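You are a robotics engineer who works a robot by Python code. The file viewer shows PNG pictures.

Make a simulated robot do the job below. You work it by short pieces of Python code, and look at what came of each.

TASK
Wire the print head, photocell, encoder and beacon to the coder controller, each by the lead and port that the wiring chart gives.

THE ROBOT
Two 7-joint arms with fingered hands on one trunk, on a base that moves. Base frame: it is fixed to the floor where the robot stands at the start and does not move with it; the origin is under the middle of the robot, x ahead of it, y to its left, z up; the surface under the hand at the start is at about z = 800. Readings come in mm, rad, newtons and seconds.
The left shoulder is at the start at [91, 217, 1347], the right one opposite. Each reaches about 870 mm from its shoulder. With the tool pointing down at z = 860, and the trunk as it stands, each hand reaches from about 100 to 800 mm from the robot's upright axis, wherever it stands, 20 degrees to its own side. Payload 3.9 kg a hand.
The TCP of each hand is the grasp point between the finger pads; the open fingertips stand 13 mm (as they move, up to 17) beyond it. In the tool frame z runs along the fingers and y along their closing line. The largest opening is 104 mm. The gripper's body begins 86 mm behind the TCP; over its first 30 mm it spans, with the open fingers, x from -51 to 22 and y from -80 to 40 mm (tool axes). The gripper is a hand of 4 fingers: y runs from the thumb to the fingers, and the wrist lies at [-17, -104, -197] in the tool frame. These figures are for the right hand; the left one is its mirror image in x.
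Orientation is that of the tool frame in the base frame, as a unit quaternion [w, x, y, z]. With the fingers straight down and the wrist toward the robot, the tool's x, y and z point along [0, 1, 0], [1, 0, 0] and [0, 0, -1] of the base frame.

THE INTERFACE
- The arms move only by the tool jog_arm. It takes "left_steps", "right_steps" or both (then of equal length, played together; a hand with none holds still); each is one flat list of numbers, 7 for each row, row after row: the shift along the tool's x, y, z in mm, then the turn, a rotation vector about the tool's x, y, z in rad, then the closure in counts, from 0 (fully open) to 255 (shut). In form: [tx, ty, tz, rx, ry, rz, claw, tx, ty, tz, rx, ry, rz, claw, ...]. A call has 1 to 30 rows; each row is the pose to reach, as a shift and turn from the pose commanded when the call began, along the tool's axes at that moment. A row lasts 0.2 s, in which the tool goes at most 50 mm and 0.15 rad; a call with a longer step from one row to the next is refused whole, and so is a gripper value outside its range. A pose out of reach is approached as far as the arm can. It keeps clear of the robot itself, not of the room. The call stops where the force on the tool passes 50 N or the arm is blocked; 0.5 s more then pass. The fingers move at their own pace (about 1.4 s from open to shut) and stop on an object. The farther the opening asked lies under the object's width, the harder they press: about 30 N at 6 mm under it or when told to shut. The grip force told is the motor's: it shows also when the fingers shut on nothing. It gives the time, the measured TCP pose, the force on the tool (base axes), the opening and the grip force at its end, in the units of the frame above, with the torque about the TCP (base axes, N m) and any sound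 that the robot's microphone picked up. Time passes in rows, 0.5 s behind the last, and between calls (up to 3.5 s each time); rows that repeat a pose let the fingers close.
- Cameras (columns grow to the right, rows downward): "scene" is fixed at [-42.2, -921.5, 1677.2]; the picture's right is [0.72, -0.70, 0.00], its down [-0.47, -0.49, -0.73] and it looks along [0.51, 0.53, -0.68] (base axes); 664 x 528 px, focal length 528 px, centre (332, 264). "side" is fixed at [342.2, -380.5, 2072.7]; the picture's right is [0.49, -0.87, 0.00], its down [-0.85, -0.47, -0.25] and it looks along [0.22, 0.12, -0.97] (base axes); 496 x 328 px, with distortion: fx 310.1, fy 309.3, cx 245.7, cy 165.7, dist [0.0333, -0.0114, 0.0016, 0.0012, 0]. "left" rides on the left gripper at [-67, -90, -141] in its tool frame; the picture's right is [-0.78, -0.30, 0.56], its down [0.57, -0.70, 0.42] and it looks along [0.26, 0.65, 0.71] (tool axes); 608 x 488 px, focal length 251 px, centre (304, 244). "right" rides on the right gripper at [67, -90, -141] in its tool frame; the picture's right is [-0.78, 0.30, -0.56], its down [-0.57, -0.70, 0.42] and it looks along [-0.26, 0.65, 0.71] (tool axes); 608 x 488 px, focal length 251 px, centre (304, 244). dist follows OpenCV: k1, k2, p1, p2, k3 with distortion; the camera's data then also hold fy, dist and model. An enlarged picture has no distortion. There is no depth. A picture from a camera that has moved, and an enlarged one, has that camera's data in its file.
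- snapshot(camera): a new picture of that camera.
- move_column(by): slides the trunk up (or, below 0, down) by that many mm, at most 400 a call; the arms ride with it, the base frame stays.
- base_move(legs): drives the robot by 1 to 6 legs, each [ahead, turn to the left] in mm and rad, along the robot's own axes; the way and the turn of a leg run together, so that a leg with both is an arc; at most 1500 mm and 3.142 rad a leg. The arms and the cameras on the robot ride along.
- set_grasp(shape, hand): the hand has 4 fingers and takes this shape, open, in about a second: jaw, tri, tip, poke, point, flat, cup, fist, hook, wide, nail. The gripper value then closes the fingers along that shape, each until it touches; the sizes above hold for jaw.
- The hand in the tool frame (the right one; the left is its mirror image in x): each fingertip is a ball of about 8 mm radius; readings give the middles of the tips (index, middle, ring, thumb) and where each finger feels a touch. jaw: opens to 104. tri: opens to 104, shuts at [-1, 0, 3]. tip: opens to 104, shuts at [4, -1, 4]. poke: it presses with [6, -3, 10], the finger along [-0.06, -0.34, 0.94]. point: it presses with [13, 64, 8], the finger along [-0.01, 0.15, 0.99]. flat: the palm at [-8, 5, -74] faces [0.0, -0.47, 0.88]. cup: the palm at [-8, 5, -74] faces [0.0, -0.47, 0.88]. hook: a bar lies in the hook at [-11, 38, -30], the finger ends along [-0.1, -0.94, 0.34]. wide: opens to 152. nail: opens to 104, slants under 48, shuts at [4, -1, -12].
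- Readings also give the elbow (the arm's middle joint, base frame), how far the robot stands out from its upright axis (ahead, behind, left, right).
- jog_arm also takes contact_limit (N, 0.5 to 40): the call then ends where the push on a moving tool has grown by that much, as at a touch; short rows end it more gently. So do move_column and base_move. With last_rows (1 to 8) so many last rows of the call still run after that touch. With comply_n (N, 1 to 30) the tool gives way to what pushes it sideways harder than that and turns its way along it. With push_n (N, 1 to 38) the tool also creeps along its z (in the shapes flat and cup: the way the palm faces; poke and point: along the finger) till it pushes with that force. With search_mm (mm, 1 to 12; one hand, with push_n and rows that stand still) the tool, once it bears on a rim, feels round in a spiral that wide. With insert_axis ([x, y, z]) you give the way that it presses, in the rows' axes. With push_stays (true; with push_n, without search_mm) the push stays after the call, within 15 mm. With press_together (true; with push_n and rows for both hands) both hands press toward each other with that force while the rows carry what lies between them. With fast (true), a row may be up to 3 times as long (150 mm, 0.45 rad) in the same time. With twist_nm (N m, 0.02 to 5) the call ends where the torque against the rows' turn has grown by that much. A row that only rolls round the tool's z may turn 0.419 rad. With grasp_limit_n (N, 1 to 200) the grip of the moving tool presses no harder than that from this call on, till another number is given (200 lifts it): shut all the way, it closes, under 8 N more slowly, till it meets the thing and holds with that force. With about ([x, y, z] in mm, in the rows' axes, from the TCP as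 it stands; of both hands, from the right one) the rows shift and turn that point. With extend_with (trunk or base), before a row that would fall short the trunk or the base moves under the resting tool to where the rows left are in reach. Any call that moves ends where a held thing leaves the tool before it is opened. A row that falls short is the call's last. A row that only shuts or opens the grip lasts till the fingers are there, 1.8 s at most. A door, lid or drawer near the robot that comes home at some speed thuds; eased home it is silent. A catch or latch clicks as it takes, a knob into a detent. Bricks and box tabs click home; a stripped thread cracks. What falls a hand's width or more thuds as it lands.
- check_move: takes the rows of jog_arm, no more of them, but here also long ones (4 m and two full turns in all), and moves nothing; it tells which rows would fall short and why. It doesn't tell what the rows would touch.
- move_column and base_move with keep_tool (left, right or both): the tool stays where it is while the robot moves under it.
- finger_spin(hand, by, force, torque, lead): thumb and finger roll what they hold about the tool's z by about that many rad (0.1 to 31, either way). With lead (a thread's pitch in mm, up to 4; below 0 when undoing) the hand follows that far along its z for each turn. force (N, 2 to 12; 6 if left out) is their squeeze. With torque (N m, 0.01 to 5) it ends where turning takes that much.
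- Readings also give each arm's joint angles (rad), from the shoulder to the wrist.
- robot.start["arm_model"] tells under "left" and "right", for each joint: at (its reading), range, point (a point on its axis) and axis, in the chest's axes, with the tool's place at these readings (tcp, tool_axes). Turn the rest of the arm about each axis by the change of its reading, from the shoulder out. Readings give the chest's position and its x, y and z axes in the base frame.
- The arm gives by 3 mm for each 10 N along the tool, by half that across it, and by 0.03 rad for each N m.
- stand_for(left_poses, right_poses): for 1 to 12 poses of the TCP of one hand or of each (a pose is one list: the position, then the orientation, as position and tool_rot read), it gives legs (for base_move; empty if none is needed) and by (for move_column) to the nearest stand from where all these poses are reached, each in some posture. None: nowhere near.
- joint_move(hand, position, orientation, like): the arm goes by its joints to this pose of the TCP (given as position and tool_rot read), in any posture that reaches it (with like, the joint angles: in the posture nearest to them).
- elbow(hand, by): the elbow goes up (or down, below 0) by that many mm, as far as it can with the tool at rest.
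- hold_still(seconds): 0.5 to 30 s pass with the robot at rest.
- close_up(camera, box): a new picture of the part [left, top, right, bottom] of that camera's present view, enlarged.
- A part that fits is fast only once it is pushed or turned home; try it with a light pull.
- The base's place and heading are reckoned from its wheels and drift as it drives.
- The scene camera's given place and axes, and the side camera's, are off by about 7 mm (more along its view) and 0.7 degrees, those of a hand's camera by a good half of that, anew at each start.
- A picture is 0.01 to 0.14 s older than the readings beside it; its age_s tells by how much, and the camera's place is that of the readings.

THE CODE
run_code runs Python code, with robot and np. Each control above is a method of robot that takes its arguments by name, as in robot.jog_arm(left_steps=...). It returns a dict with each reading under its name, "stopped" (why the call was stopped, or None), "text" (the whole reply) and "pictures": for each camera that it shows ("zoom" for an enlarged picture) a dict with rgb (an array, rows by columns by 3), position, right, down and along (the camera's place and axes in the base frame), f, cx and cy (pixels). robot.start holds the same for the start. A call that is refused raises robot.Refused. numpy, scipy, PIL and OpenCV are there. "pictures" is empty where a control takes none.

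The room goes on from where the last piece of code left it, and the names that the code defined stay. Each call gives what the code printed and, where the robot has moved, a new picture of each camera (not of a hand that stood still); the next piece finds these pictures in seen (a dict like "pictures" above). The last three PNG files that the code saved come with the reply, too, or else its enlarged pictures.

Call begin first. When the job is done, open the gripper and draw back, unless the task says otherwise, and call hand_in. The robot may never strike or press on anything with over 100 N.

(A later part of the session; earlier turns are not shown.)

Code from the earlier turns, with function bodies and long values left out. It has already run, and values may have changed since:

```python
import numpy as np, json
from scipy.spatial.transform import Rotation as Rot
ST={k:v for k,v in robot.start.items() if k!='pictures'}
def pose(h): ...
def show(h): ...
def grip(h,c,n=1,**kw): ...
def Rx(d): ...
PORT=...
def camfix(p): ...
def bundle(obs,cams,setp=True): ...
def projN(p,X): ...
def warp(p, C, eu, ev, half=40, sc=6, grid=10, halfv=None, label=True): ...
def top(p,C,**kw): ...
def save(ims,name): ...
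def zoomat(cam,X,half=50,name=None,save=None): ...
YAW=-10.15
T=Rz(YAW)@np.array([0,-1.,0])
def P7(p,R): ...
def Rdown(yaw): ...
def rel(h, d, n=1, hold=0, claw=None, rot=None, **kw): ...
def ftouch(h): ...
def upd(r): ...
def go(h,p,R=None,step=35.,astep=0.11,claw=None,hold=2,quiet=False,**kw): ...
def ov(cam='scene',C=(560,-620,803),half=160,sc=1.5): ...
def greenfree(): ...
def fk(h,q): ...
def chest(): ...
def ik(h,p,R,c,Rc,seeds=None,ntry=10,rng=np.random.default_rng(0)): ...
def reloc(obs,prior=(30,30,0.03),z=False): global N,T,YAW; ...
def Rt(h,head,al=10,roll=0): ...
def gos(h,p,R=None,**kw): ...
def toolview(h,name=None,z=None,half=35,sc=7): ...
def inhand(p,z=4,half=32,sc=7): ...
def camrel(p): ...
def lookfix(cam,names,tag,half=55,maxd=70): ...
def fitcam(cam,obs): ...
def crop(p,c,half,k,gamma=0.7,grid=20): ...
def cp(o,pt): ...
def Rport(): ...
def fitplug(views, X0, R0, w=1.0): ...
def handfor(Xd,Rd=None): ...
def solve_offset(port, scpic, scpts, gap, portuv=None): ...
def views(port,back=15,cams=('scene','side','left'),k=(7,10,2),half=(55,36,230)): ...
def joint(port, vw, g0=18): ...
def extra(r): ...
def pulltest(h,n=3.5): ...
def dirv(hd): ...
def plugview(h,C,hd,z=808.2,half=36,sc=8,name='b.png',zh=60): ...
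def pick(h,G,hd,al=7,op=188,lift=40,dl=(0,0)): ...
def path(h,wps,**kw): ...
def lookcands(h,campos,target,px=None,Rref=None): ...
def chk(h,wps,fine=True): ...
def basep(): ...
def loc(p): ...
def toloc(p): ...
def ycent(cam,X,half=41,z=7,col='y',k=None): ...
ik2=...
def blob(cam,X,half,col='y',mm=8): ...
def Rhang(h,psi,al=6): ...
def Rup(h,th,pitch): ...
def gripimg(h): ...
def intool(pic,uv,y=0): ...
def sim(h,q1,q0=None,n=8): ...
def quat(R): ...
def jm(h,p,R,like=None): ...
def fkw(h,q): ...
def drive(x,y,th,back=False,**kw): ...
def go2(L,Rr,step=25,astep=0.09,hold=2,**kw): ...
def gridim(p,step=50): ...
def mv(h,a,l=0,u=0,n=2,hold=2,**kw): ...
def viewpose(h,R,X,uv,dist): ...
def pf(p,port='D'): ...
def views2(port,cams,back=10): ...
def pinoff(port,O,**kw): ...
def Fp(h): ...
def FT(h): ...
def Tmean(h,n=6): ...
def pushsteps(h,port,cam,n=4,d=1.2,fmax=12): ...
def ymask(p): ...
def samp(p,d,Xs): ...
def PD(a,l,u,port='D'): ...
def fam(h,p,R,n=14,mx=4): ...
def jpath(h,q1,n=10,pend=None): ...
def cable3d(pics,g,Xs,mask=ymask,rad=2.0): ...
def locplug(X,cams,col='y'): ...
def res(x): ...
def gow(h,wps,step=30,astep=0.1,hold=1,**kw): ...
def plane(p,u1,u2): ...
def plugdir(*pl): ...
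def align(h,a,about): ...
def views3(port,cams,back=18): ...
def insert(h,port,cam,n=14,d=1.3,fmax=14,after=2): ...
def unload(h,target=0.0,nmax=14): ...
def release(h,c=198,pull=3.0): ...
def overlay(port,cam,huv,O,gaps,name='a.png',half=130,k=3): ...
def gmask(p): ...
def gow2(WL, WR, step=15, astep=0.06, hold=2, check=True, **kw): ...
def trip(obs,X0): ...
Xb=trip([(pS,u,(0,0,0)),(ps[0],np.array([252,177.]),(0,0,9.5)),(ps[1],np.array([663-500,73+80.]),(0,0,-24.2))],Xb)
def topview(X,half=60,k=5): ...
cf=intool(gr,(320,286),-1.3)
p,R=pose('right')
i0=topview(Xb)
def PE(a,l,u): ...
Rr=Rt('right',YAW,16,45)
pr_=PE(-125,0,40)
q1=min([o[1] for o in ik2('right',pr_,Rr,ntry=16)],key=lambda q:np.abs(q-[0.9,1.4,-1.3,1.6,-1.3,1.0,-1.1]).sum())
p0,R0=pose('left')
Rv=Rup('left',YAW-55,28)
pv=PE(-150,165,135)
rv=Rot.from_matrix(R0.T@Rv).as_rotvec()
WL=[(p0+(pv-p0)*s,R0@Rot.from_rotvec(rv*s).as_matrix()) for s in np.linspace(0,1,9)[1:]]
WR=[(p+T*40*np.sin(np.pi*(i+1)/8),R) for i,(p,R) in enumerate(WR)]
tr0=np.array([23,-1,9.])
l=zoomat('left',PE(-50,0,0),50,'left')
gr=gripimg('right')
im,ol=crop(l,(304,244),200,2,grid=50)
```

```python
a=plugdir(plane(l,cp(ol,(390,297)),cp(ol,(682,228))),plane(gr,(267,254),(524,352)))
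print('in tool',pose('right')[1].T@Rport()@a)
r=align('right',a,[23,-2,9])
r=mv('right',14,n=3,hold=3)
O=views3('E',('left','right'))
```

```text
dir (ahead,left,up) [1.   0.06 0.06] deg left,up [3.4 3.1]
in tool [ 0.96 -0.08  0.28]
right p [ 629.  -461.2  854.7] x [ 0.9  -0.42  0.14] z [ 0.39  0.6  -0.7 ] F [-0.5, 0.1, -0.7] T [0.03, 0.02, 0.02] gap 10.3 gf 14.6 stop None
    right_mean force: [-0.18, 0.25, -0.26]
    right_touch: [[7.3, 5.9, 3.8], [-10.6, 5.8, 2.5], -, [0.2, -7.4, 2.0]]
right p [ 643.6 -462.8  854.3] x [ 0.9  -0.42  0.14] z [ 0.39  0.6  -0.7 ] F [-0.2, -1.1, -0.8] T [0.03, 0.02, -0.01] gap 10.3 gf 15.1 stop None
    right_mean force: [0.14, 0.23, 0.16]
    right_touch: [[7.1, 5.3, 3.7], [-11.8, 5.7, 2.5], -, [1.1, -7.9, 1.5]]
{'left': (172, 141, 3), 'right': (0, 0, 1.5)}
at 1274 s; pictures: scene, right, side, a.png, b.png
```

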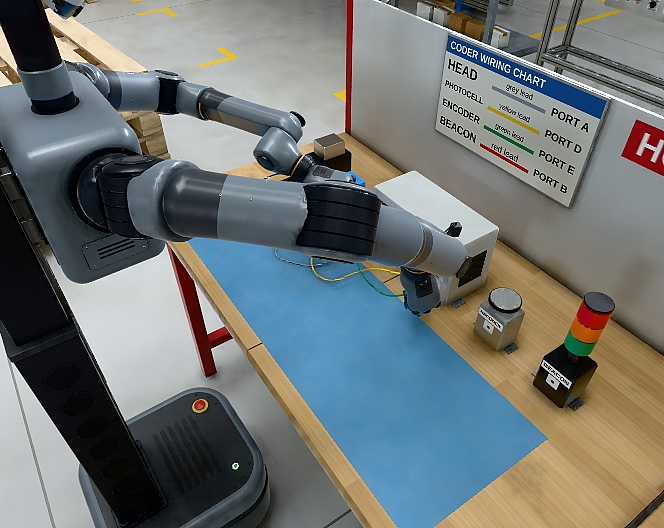

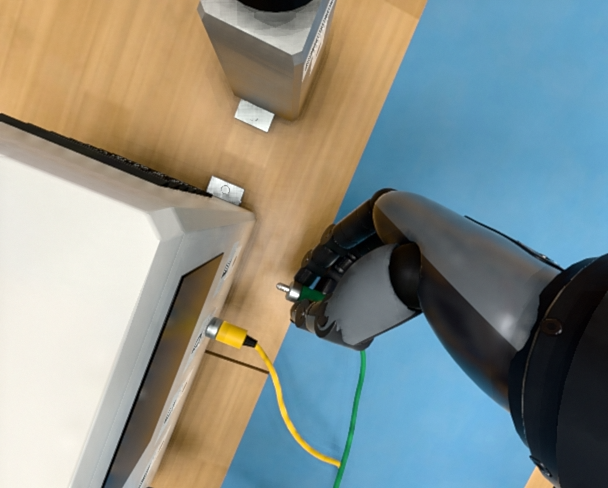

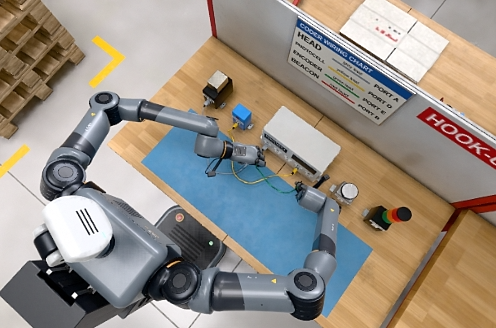

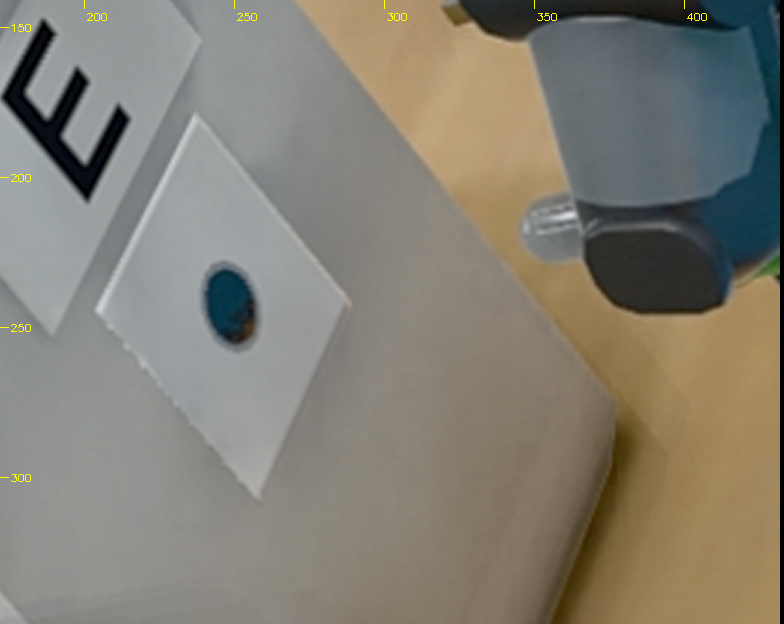

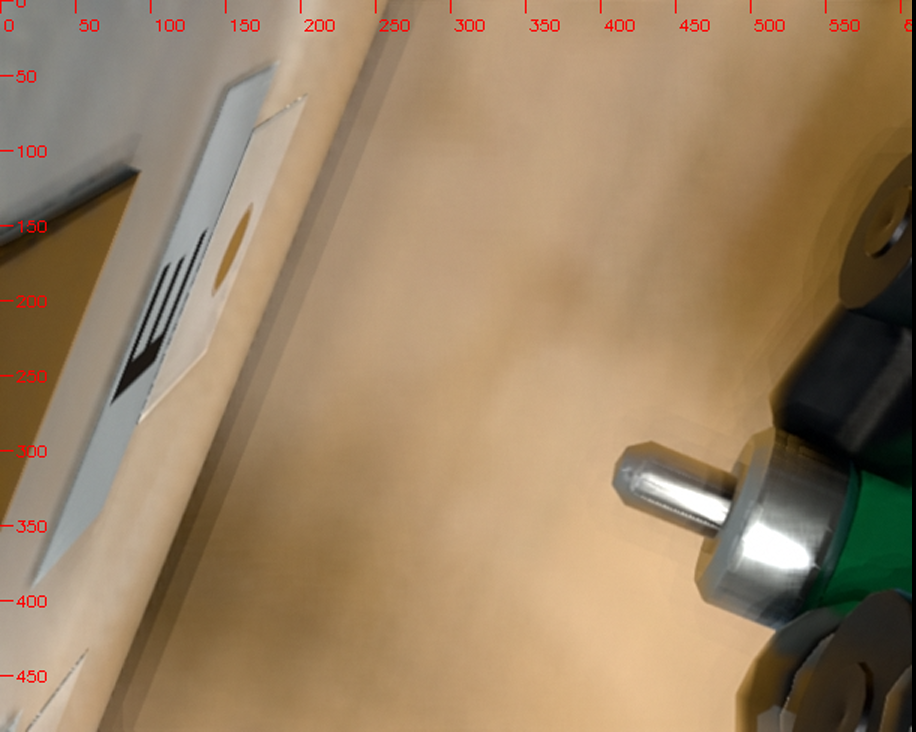

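```python
x=pinoff('E',O,left=((231,305),(556,228)),right=((233,247),(647,475)))
r=mv('right',-x[0]-16,-x[1],-x[2],n=4,hold=3)
O=views3('E',('left','right','side'),back=10)
```

```text
ahead,left,up [-36.94   4.45   3.38] res [-0.2  0.1  0.2 -0.1]
right p [ 661.7 -473.   851.4] x [ 0.9  -0.42  0.14] z [ 0.39  0.6  -0.7 ] F [0.7, -0.2, 0.0] T [0.04, 0.01, 0.03] gap 9.0 gf 15.0 stop None
    right_mean force: [0.31, -0.07, 0.07]
    right_touch: [[6.6, 6.3, 4.1], [-10.7, 6.4, 2.6], -, [-0.2, -9.3, 3.0]]
{'left': (176, 141, 3), 'right': (0, 0, 1.5), 'side': (215, 135, 10)}
at 1279 s; pictures: scene, right, side, a.png, b.png, c.png
```

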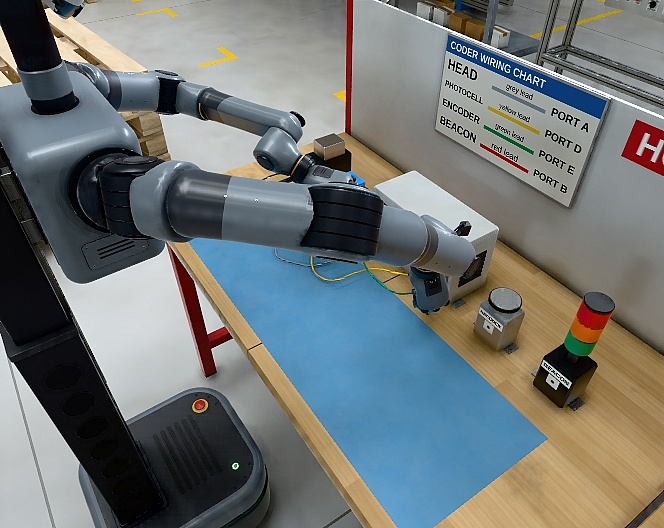

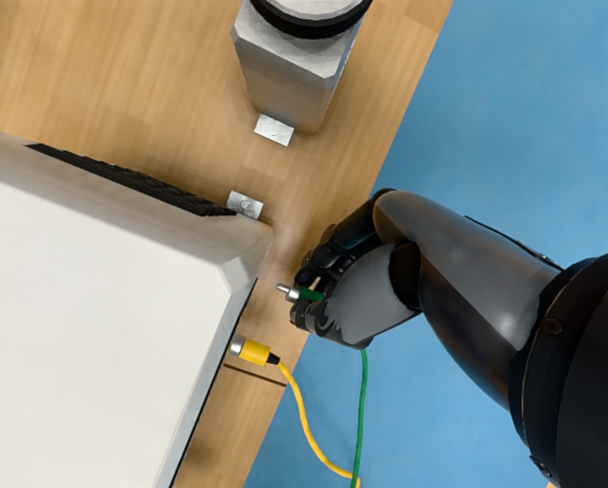

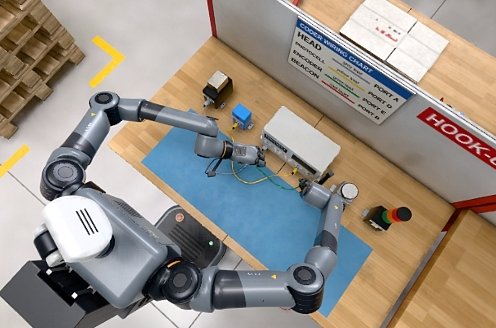

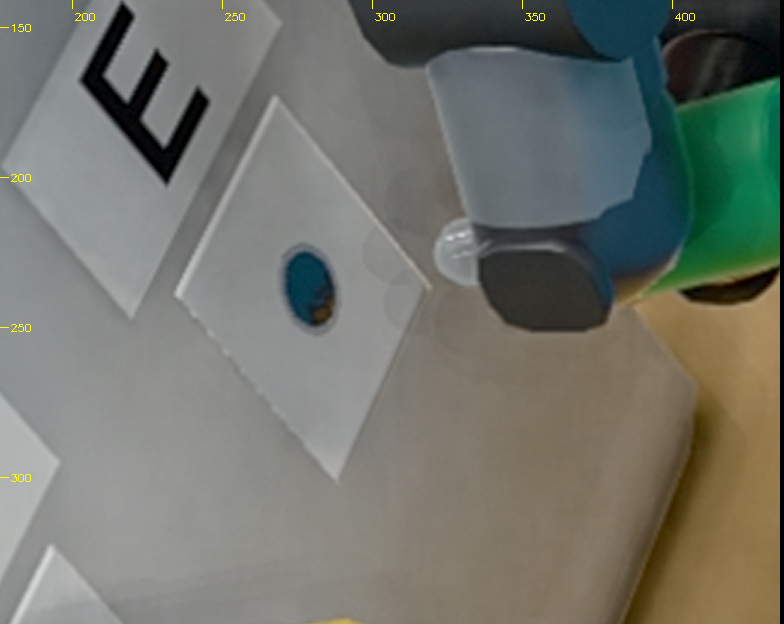

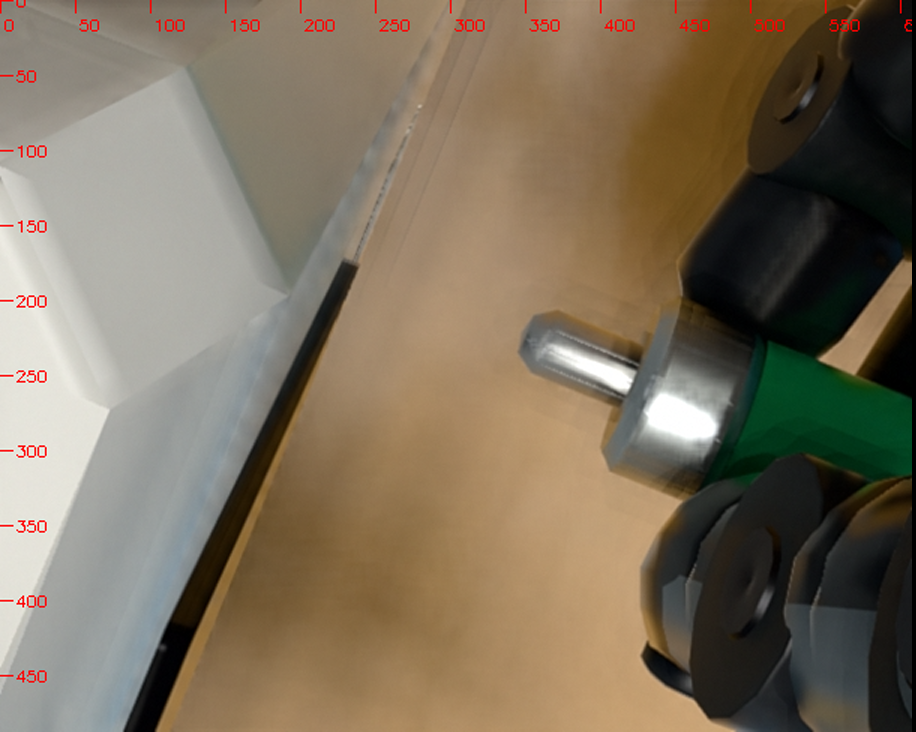

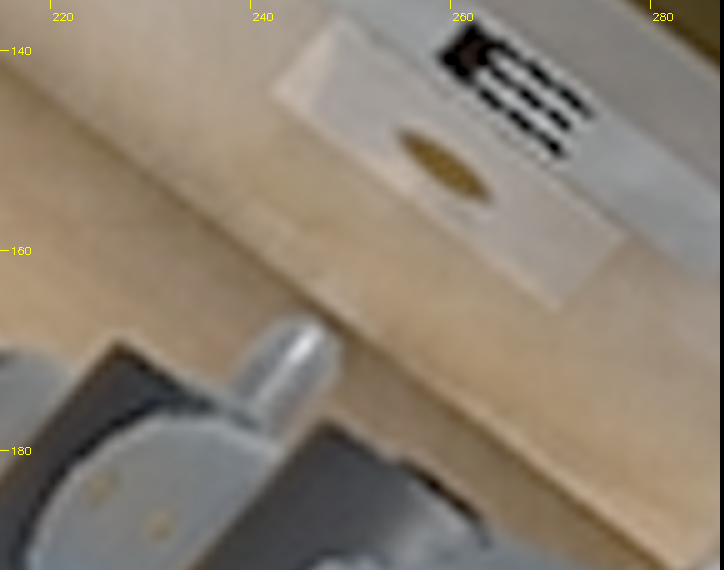

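```python
x=pinoff('E',O,left=((309,288),(468,251)),side=((446,166),(303,350)))
r=mv('right',-x[0]-4.5,-x[1],-x[2],n=4,hold=3)
O=views3('E',('left','side'),back=5)
```

```text
ahead,left,up [-16.45  -0.21  -0.27] res [-0.2  0.1 -0.   0.7]
right p [ 675.1 -474.8  850.3] x [ 0.9  -0.42  0.14] z [ 0.39  0.6  -0.7 ] F [0.2, -0.7, -0.1] T [0.0, 0.04, 0.0] gap 9.0 gf 14.8 stop None
    right_mean force: [-0.16, 0.04, 0.02]
    right_touch: [[7.0, 5.7, 5.0], [-10.4, 6.7, 1.7], -, [-0.3, -8.0, 3.1]]
{'left': (173, 139, 3), 'side': (213, 135, 10)}
at 1281 s; pictures: scene, right, side, a.png, b.png
```

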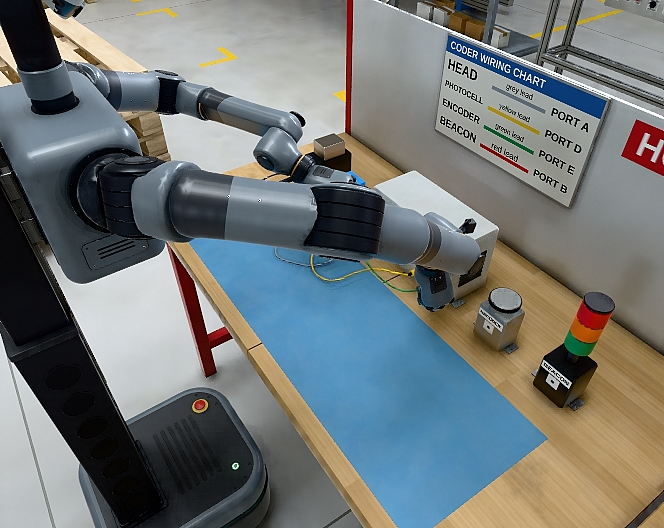

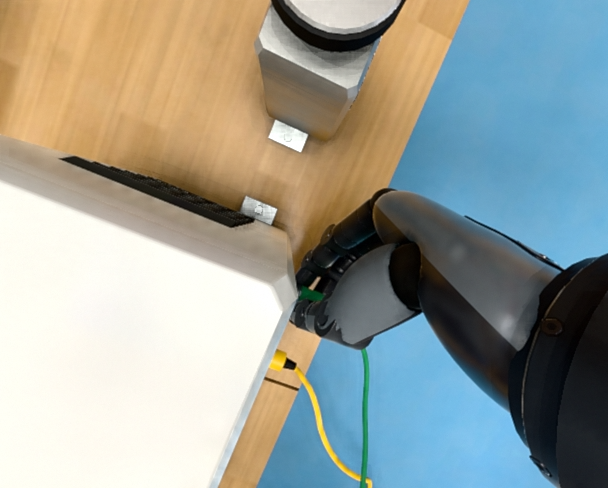

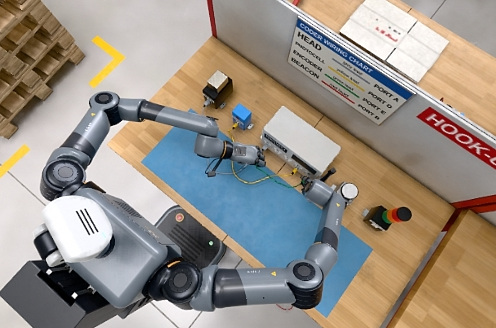

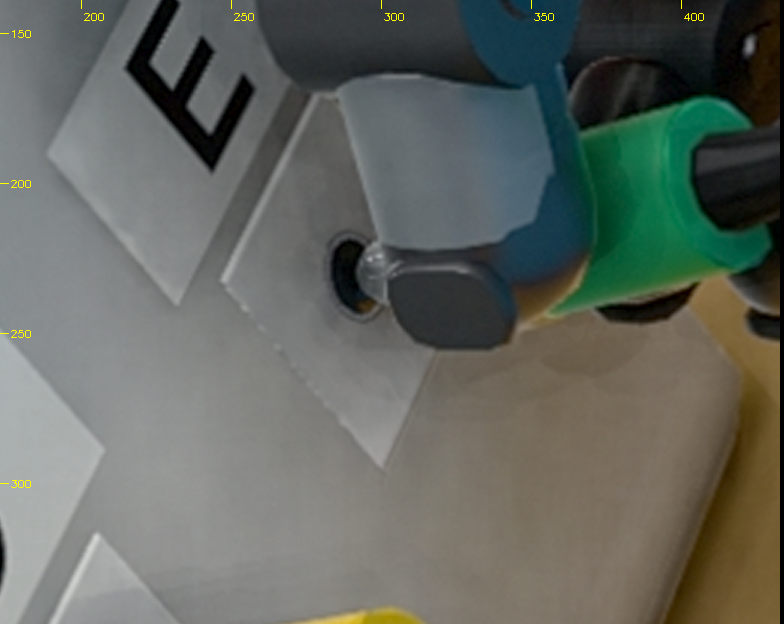

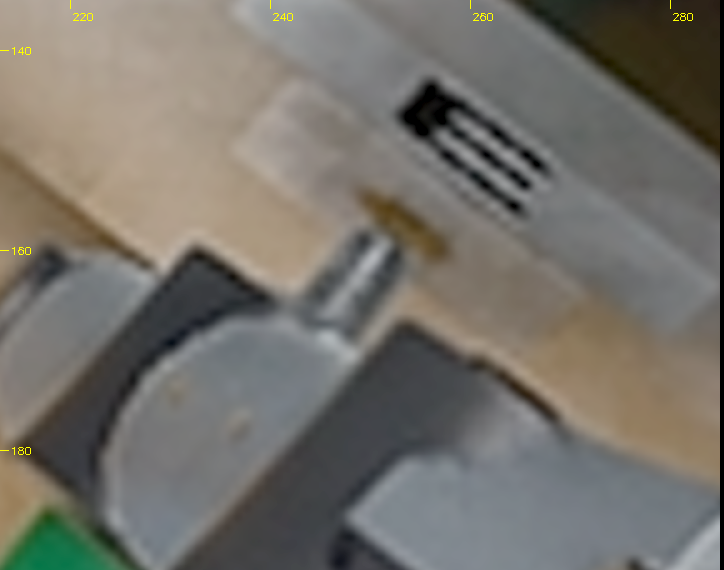

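```python
x=pinoff('E',O,left=((355,276),(390,272)),side=((402,224),(372,260)))
r=mv('right',0,-x[1],-x[2],n=1,hold=1)
ok=insert('right','E',None,n=6,fmax=12)
r=grip('right',255,n=2,grasp_limit_n=22)
ok=insert('right','E','left',n=10,fmax=14,after=3)
```

```text
ahead,left,up [-3.34 -0.06 -0.51] res [-0.2  0.1 -0.   0.5]
right p [ 675.  -474.7  850.1] x [ 0.9  -0.42  0.14] z [ 0.39  0.6  -0.7 ] F [-0.2, -0.8, 0.0] T [0.01, -0.03, 0.03] gap 9.0 gf 14.6 stop None
    right_touch: [[6.1, 6.0, 4.5], [-10.9, 6.3, 1.7], -, [0.5, -7.3, 2.9]]
0 [-0.2  0.2  0.8] [ 0.03  0.02 -0.02] 8.9 15.0 [4.6, 1.8, None, 3.3]  
1 [0.2 0.6 0.6] [0.01 0.02 0.04] 9.0 14.8 [5.2, 2.0, None, 3.0]  
2 [-0.4 -0.6 -0.2] [-0.02 -0.01  0.  ] 9.4 14.8 [5.4, 2.2, None, 3.4]  
3 [-2.  -0.9  0.2] [ 0.    0.   -0.01] 9.4 14.8 [4.5, 1.8, None, 3.0]  
4 [-3.5 -0.7  0.2] [-0.02  0.03 -0.05] 9.4 14.9 [5.0, 1.2, None, 3.2]  
5 [-4.7 -0.6 -0. ] [-0.01 -0.01 -0.02] 9.4 15.1 [4.9, 2.4, None, 3.0]  
0 [-5.8 -0.6  0.2] [0.01 0.02 0.  ] 8.5 22.2 [4.1, 1.7, None, 2.6]  
1 [-7.9  0.   0.1] [-0.03  0.03 -0.01] 8.1 22.1 [3.8, 2.0, None, 2.8]  
2 [-9.   0.1  0.5] [-0.02 -0.01  0.02] 8.0 22.4 [3.9, 2.0, None, 3.7]  
3 [-10.5   0.    1.1] [ 0.01 -0.03  0.02] 8.0 22.1 [3.9, 2.2, None, 2.8]  
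4 [-11.6  -0.3   0.5] [-0.03 -0.01  0.02] 8.0 21.7 [3.0, 1.6, None, 3.8]  
5 [-8.4 -0.4  0.5] [0.03 0.01 0.  ] 8.0 21.6 [4.2, 2.8, None, 2.6]  ['heard: snap']
6 [-8.9  0.1  0.8] [-0.02 -0.    0.  ] 8.0 22.0 [3.9, 2.4, None, 2.6]  
7 [-10.5   0.2   0.1] [-0.01 -0.02  0.03] 7.7 22.2 [3.6, 2.4, None, 3.0]  
8 [-12.8  -0.2   0.6] [-0.02 -0.03  0.03] 7.7 22.0 [4.3, 1.7, None, 2.9]
at 1303 s; pictures: scene, right, side, a.png
```

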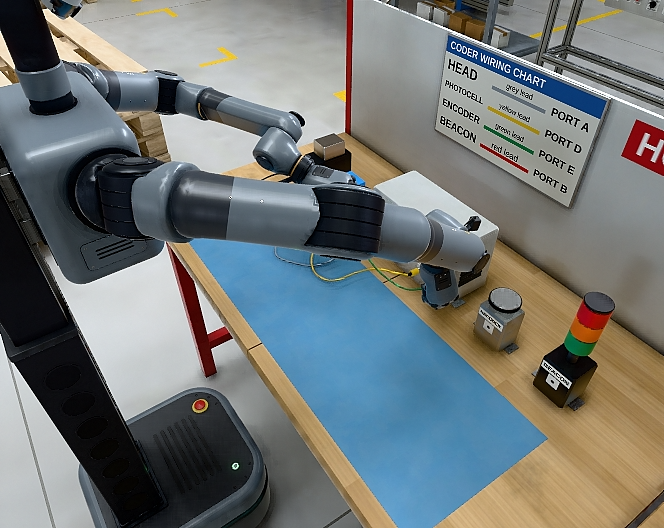

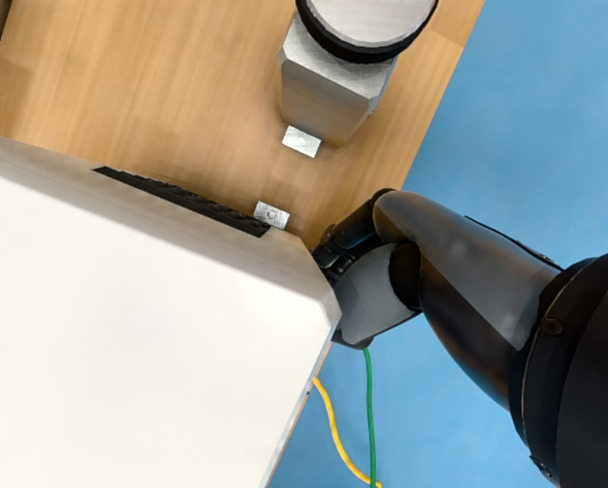

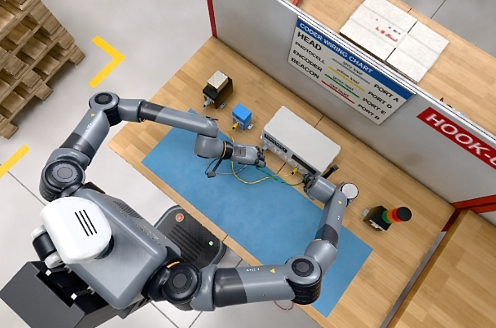

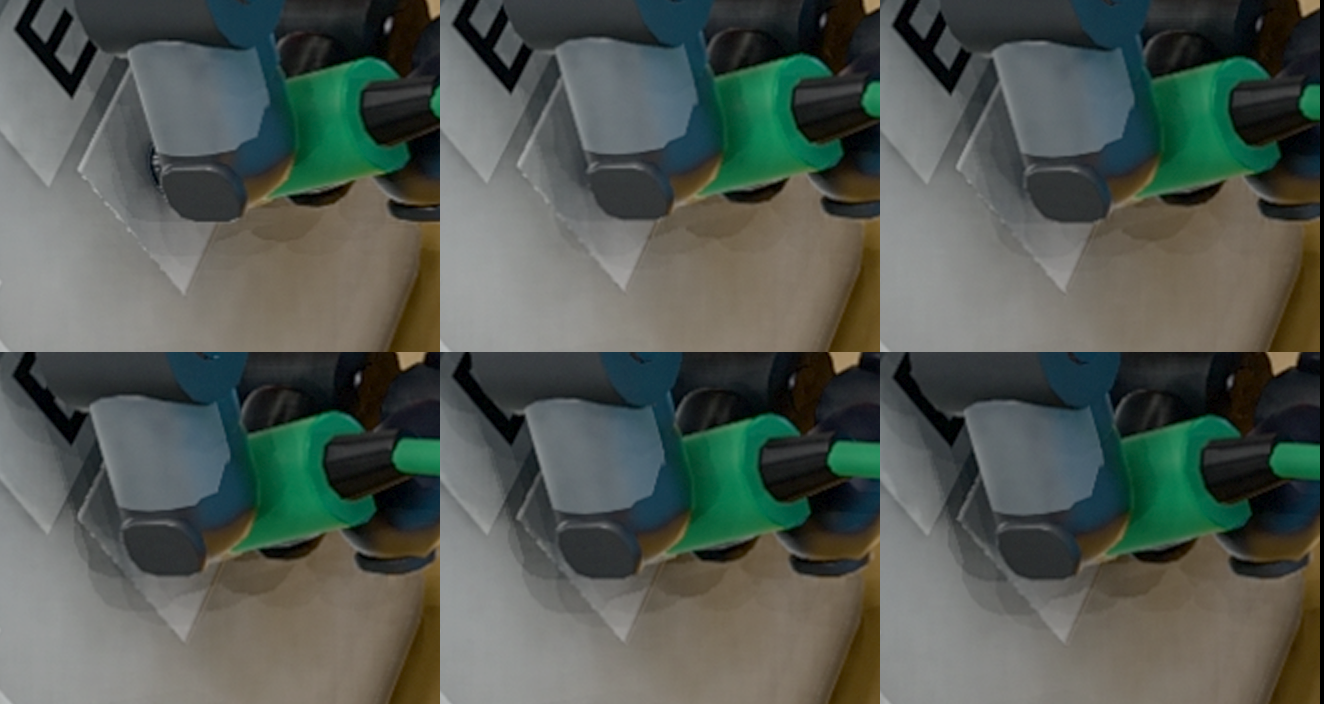

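```python
release('right',pull=2.5)
O=views3('E',('left',),back=12)
```

```text
force [3.  0.8 1.1] steps 8
right p [ 686.  -476.6  851.2] x [ 0.9  -0.42  0.15] z [ 0.4  0.6 -0.7] F [3.4, -0.5, 1.2] T [0.03, -0.03, -0.01] gap 7.8 gf 22.3 stop None
    right_touch: [[6.7, 6.1, 3.3], [-10.5, 5.9, 1.8], -, [0.9, -8.3, 2.5]]
right p [ 669.8 -493.1  873.9] x [ 0.9  -0.42  0.15] z [ 0.39  0.6  -0.7 ] F [-0.4, -0.4, 0.5] T [0.01, 0.03, -0.03] gap 24.7 gf 0.1 stop None
right p [ 630.5 -485.9  922.7] x [ 0.9  -0.42  0.14] z [ 0.39  0.6  -0.7 ] F [-0.4, 0.4, -0.9] T [0.0, 0.02, -0.01] gap 24.7 gf 0.0 stop None
    right_mean force: [0.29, -0.27, -0.08]
{'left': (175, 141, 3)}
at 1317 s; pictures: scene, right, side, a.png
```

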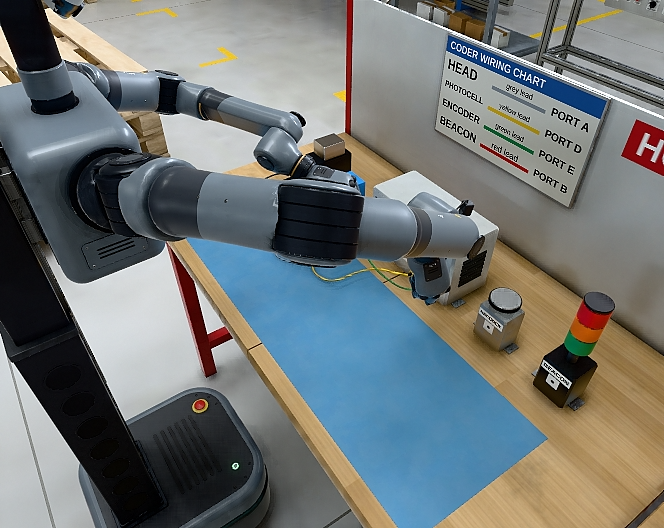

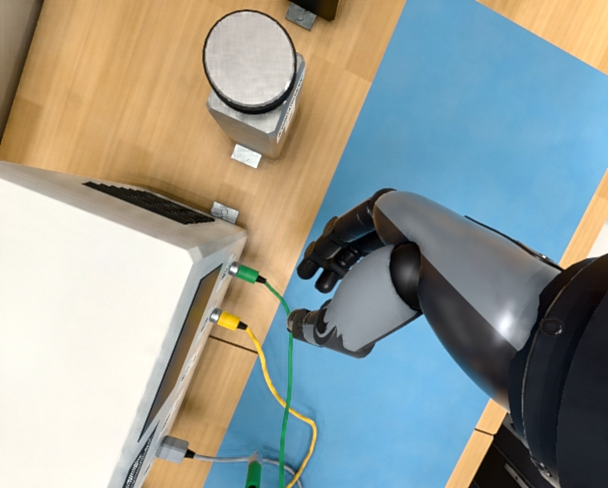

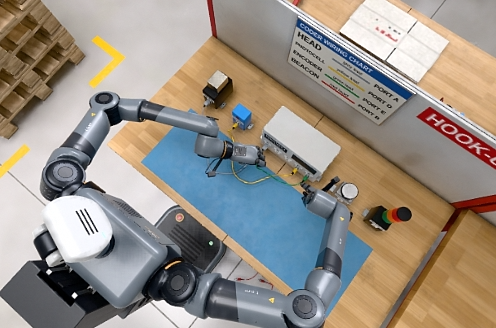

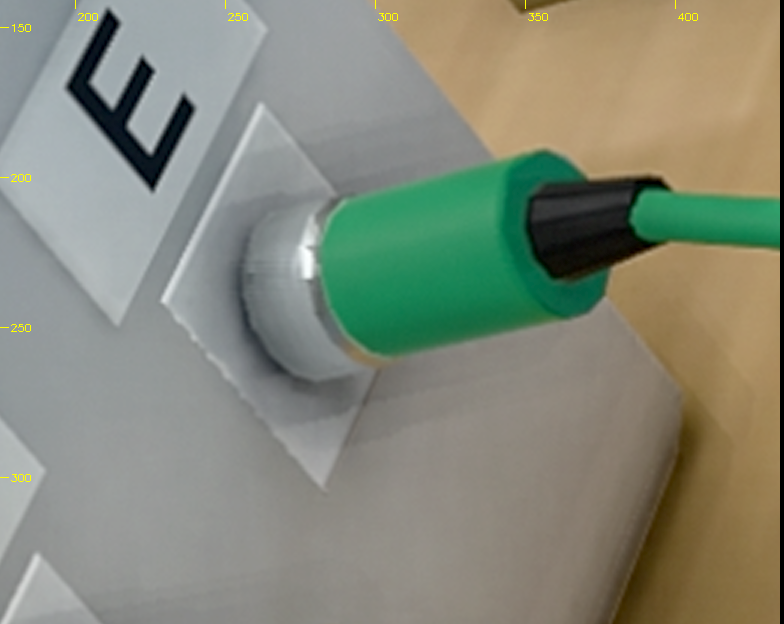

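```python
r=gos('right',PE(-190,-130,110),Rt('right',YAW,16,55),step=30)
Rl=Rt('left',YAW-90,18,10);pl=PE(-165,92,165)-Rl@np.array([-4,0,-22.])
r=gow('left',[(pl,Rl)],step=12,astep=0.06,hold=2,contact_limit=3)
PSI=YAW+48;Rh=Rhang('right',PSI,13);pw=PE(-165,100,60)-dirv(PSI)*95
sol=[o[1] for o in ik2('right',pw,Rh,ntry=24)]
q1=min(sol,key=lambda q:np.abs(q-[0.5,1.5,-1.4,1.8,-0.1,1.1,-0.8]).sum());print(q1,ST['right_joint angles'])
W=jpath('right',q1,pend=(pw,Rh));print([pf(w[0],'E').tolist() for w in W]);t=chk('right',W);print(t)
```

```text
right p [ 492.3 -567.1  962.5] x [ 0.91 -0.39  0.16] z [ 0.41  0.72 -0.55] F [0.3, 0.4, 0.2] T [0.03, 0.03, 0.0] gap 24.7 gf 0.0 stop None
left p [ 551.9 -354.8  994.9] x [ 0.12  0.95 -0.3 ] z [-0.22 -0.28 -0.94] F [0.0, -0.2, 0.4] T [-0.03, 0.02, 0.01] gap 0.1 gf 4.1 stop None
   q [1.108, 0.188, -0.92, 1.569, -2.484, 1.522, -1.716] ['time_s: 1323.8']
[-0.08  1.5  -0.79  1.69 -0.13  1.22 -0.69] [1.361, 2.035, -2.011, 1.763, -0.855, 0.813, -1.81]
[[-189.0, -109.0, 104.0], [-189.0, -87.0, 95.0], [-190.0, -64.0, 86.0], [-194.0, -41.0, 76.0], [-199.0, -19.0, 68.0], [-204.0, 1.0, 62.0], [-211.0, 17.0, 58.0], [-217.0, 28.0, 57.0], [-223.0, 32.0, 57.0], [-229.0, 29.0, 60.0]]
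every row is in reach
at 1327 s; pictures: scene, right, left, side
```

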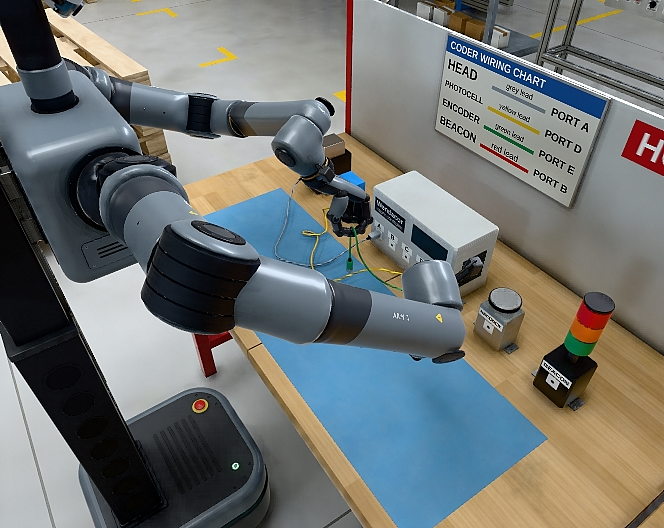

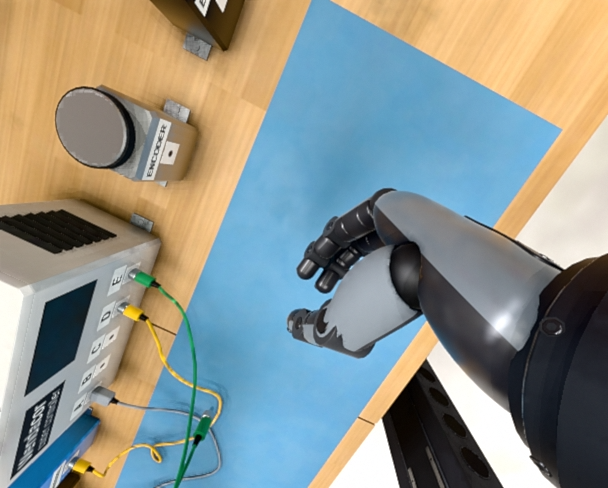

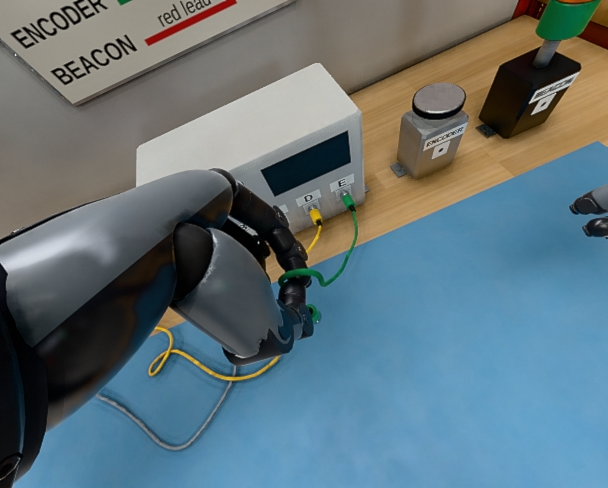

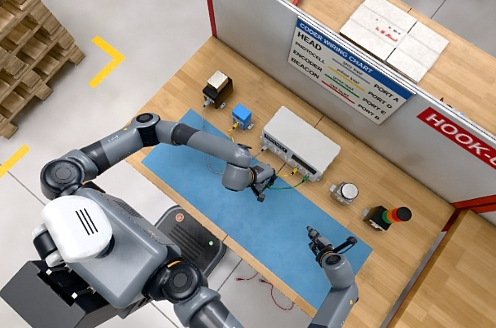

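```python
Rl=Rt('left',YAW-90,15,-3);pl=PE(-160,80,182)-Rl@np.array([-4,0,-22.])
r=gow('left',[(pl,Rl)],step=6,astep=0.04,hold=2,contact_limit=3)
r=upd(robot.hold_still(seconds=6))
Xb=PE(-160,92,60)
for i in range(2):
    Xb,ps=locplug(Xb,['scene','right'],'g');r=upd(robot.hold_still(seconds=0.5))
save([ps[0]['rgb'][:488],ps[1]['rgb']],'a.png')
```

```text
left p [ 559.7 -369.2 1008.6] x [ 0.18  0.95 -0.26] z [-0.01 -0.26 -0.96] F [0.2, 0.0, -0.1] T [0.0, 0.02, 0.0] gap 0.1 gf 4.0 stop None
   q [1.318, 0.216, -1.105, 1.592, -2.52, 1.478, -1.553] ['time_s: 1328.5']
plug [ 567.2  -357.56  925.82] [-153.   38.   75.] res [ 0.1 -1.3  0.6 -0.4]
plug [ 567.25 -357.47  925.66] [-153.   38.   75.] res [ 0.1 -1.3  0.7 -0.4]
at 1337 s; pictures: scene, left, side, a.png
```

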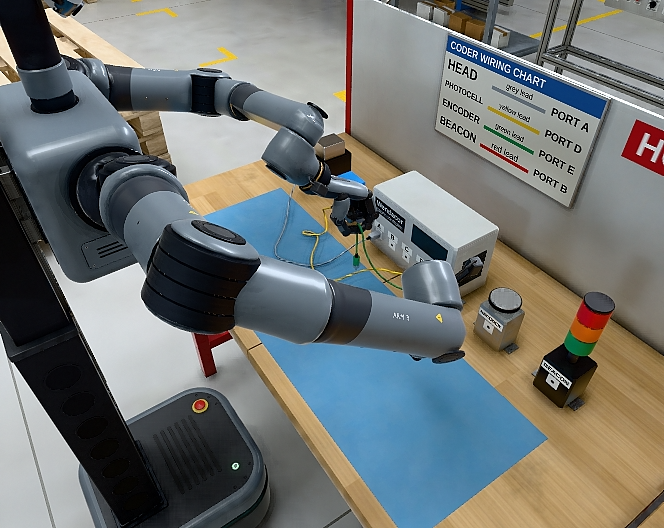

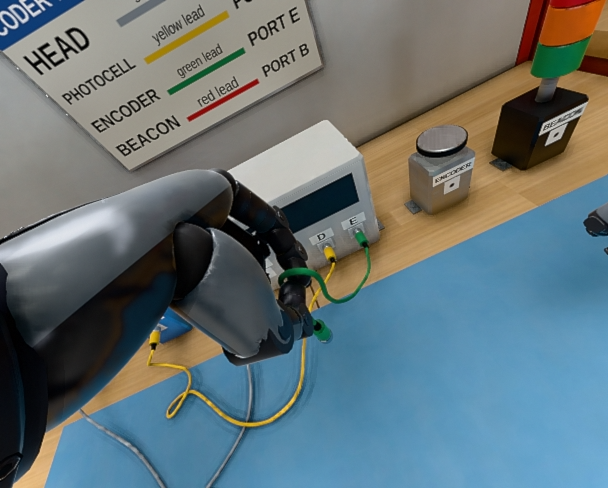

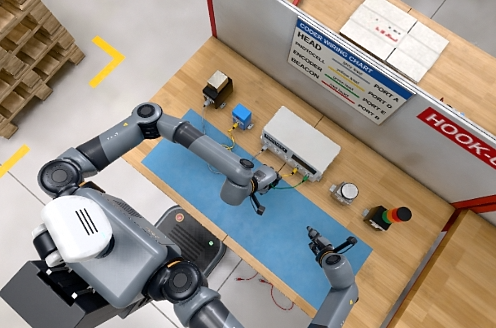

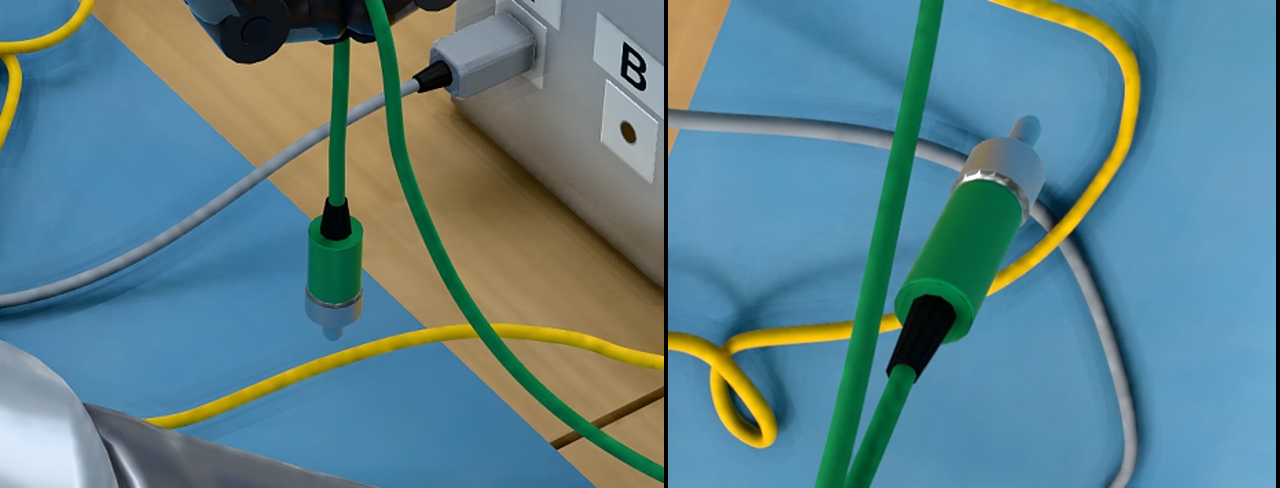

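```python
Rl=Rt('left',YAW-80,15,-3);pl=PE(-203,72,168)-Rl@np.array([-4,0,-22.])
r=gow('left',[(pl,Rl)],step=4,astep=0.03,hold=2,contact_limit=2.5)
r=upd(robot.hold_still(seconds=5))
Xb,ps=locplug(PE(-197,82,60),['scene','right'],'g')
g4=np.mgrid[-230:-30:1.5,-30:110:1.5,0:140:3.].reshape(3,-1).T;X4=PORT['E']+g4@Rport().T
X=PE(-140,50,60);a=zoomat('scene',X,60);b=zoomat('right',X,80);c=zoomat('left',X,70)
pts=cable3d([a,b,c],g4,X4,gmask)
for n0 in range(0,140,15):
    k=pts[(pts[:,2]>=n0)&(pts[:,2]<n0+15)];k=k[np.hypot(k[:,0]-pf(Xb,'E')[0],k[:,1]-pf(Xb,'E')[1])>14]
    if len(k): print(n0,k.mean(0).round(),k.std(0).round(),len(k))
save([a['rgb']],'a.png')
```

```text
left p [ 517.4 -368.7  997.5] x [ 0.02  0.97 -0.26] z [ 0.05 -0.26 -0.96] F [0.4, 0.2, 0.6] T [-0.01, -0.02, 0.01] gap 0.1 gf 3.9 stop None
   q [1.496, 0.145, -1.274, 1.6, -2.431, 1.585, -1.187] ['time_s: 1343.5']
plug [ 525.78 -356.04  914.86] [-194.   33.   64.] res [-0.  -1.2  0.6 -0.5]
0 [-86.  26.  12.] [1. 2. 0.] 4
15 [-94.  26.  22.] [5. 5. 4.] 109
30 [-111.   35.   36.] [6. 6. 4.] 125
45 [-126.   41.   51.] [4. 5. 4.] 120
60 [-139.   46.   66.] [4. 5. 4.] 119
75 [-151.   52.   81.] [4. 5. 4.] 110
90 [-162.   54.   96.] [3. 4. 4.] 102
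105 [-170.   54.  108.] [2. 4. 3.] 48
at 1350 s; pictures: scene, left, side, a.png
```

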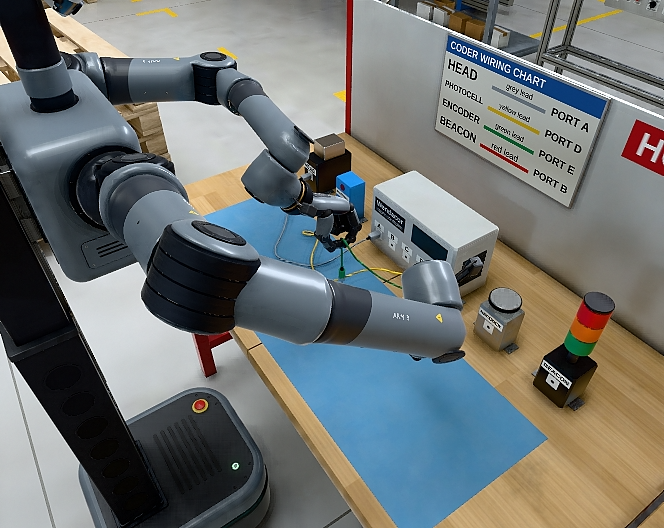

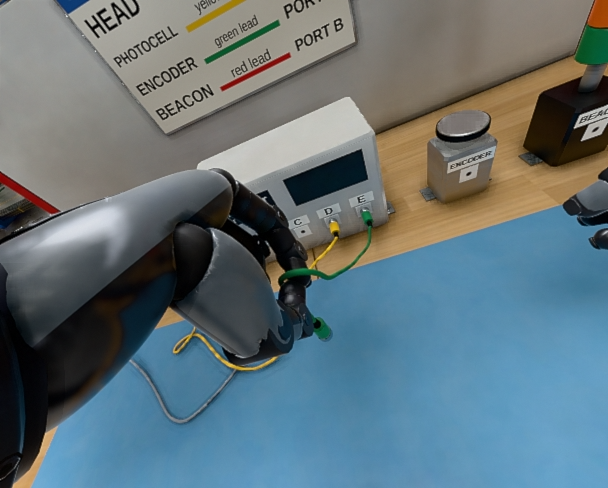

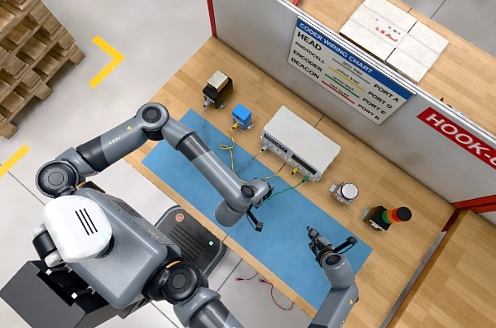

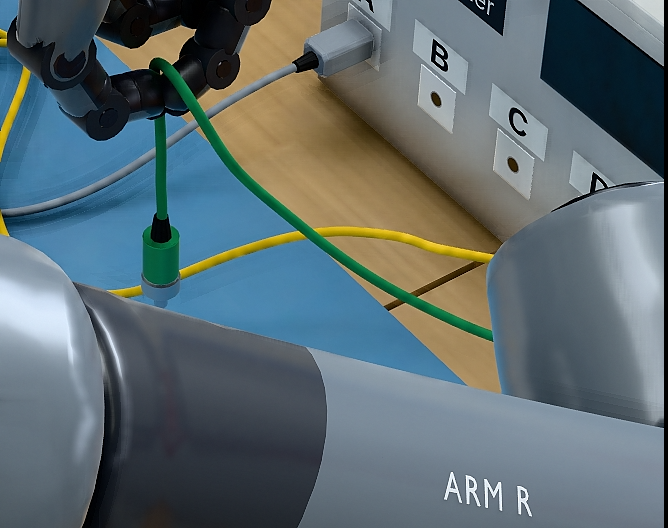

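```python
r=grip('right',175,n=1,grasp_limit_n=15)
PSI=YAW+42;Rh=Rhang('right',PSI,11);tb=np.array([-2.0,0,2.0]);pg=Xb-Rh@tb;pw=pg-dirv(PSI)*85
sol=[o[1] for o in ik2('right',pw,Rh,ntry=24)]
q1=min(sol,key=lambda q:np.abs(q-[0.5,1.5,-1.4,1.8,-0.1,1.1,-0.8]).sum())
W=jpath('right',q1,pend=(pw,Rh));print([pf(w[0],'E').tolist() for w in W])
r=gow('right',W,step=30,astep=0.1,hold=1)
r=gos('right',pg-dirv(PSI)*30,Rh,step=12,hold=2,contact_limit=3)
l=zoomat('left',Xb,45);gr=gripimg('right');save([gridim(l)],'a.png');save([gridim(gr)],'b.png')
```

```text
[[-198.0, -109.0, 105.0], [-206.0, -87.0, 98.0], [-214.0, -67.0, 92.0], [-222.0, -47.0, 86.0], [-229.0, -29.0, 81.0], [-236.0, -13.0, 77.0], [-243.0, 1.0, 73.0], [-249.0, 12.0, 70.0], [-254.0, 21.0, 66.0], [-259.0, 26.0, 63.0]]
right p [ 451.  -402.   913.2] x [-0.16 -0.1  -0.98] z [ 0.83  0.52 -0.19] F [0.2, 0.4, 0.4] T [0.01, 0.0, 0.04] gap 34.1 gf 0.1 stop None
   q [0.948, 1.737, -2.149, 1.936, 0.333, 1.18, -1.176] ['time_s: 1355.8']
right p [ 498.3 -374.5  912.7] x [-0.16 -0.1  -0.98] z [ 0.83  0.52 -0.19] F [0.3, 0.5, 0.4] T [-0.03, 0.01, -0.02] gap 34.1 gf 0.0 stop None
at 1359 s; pictures: scene, right, side, a.png, b.png
```

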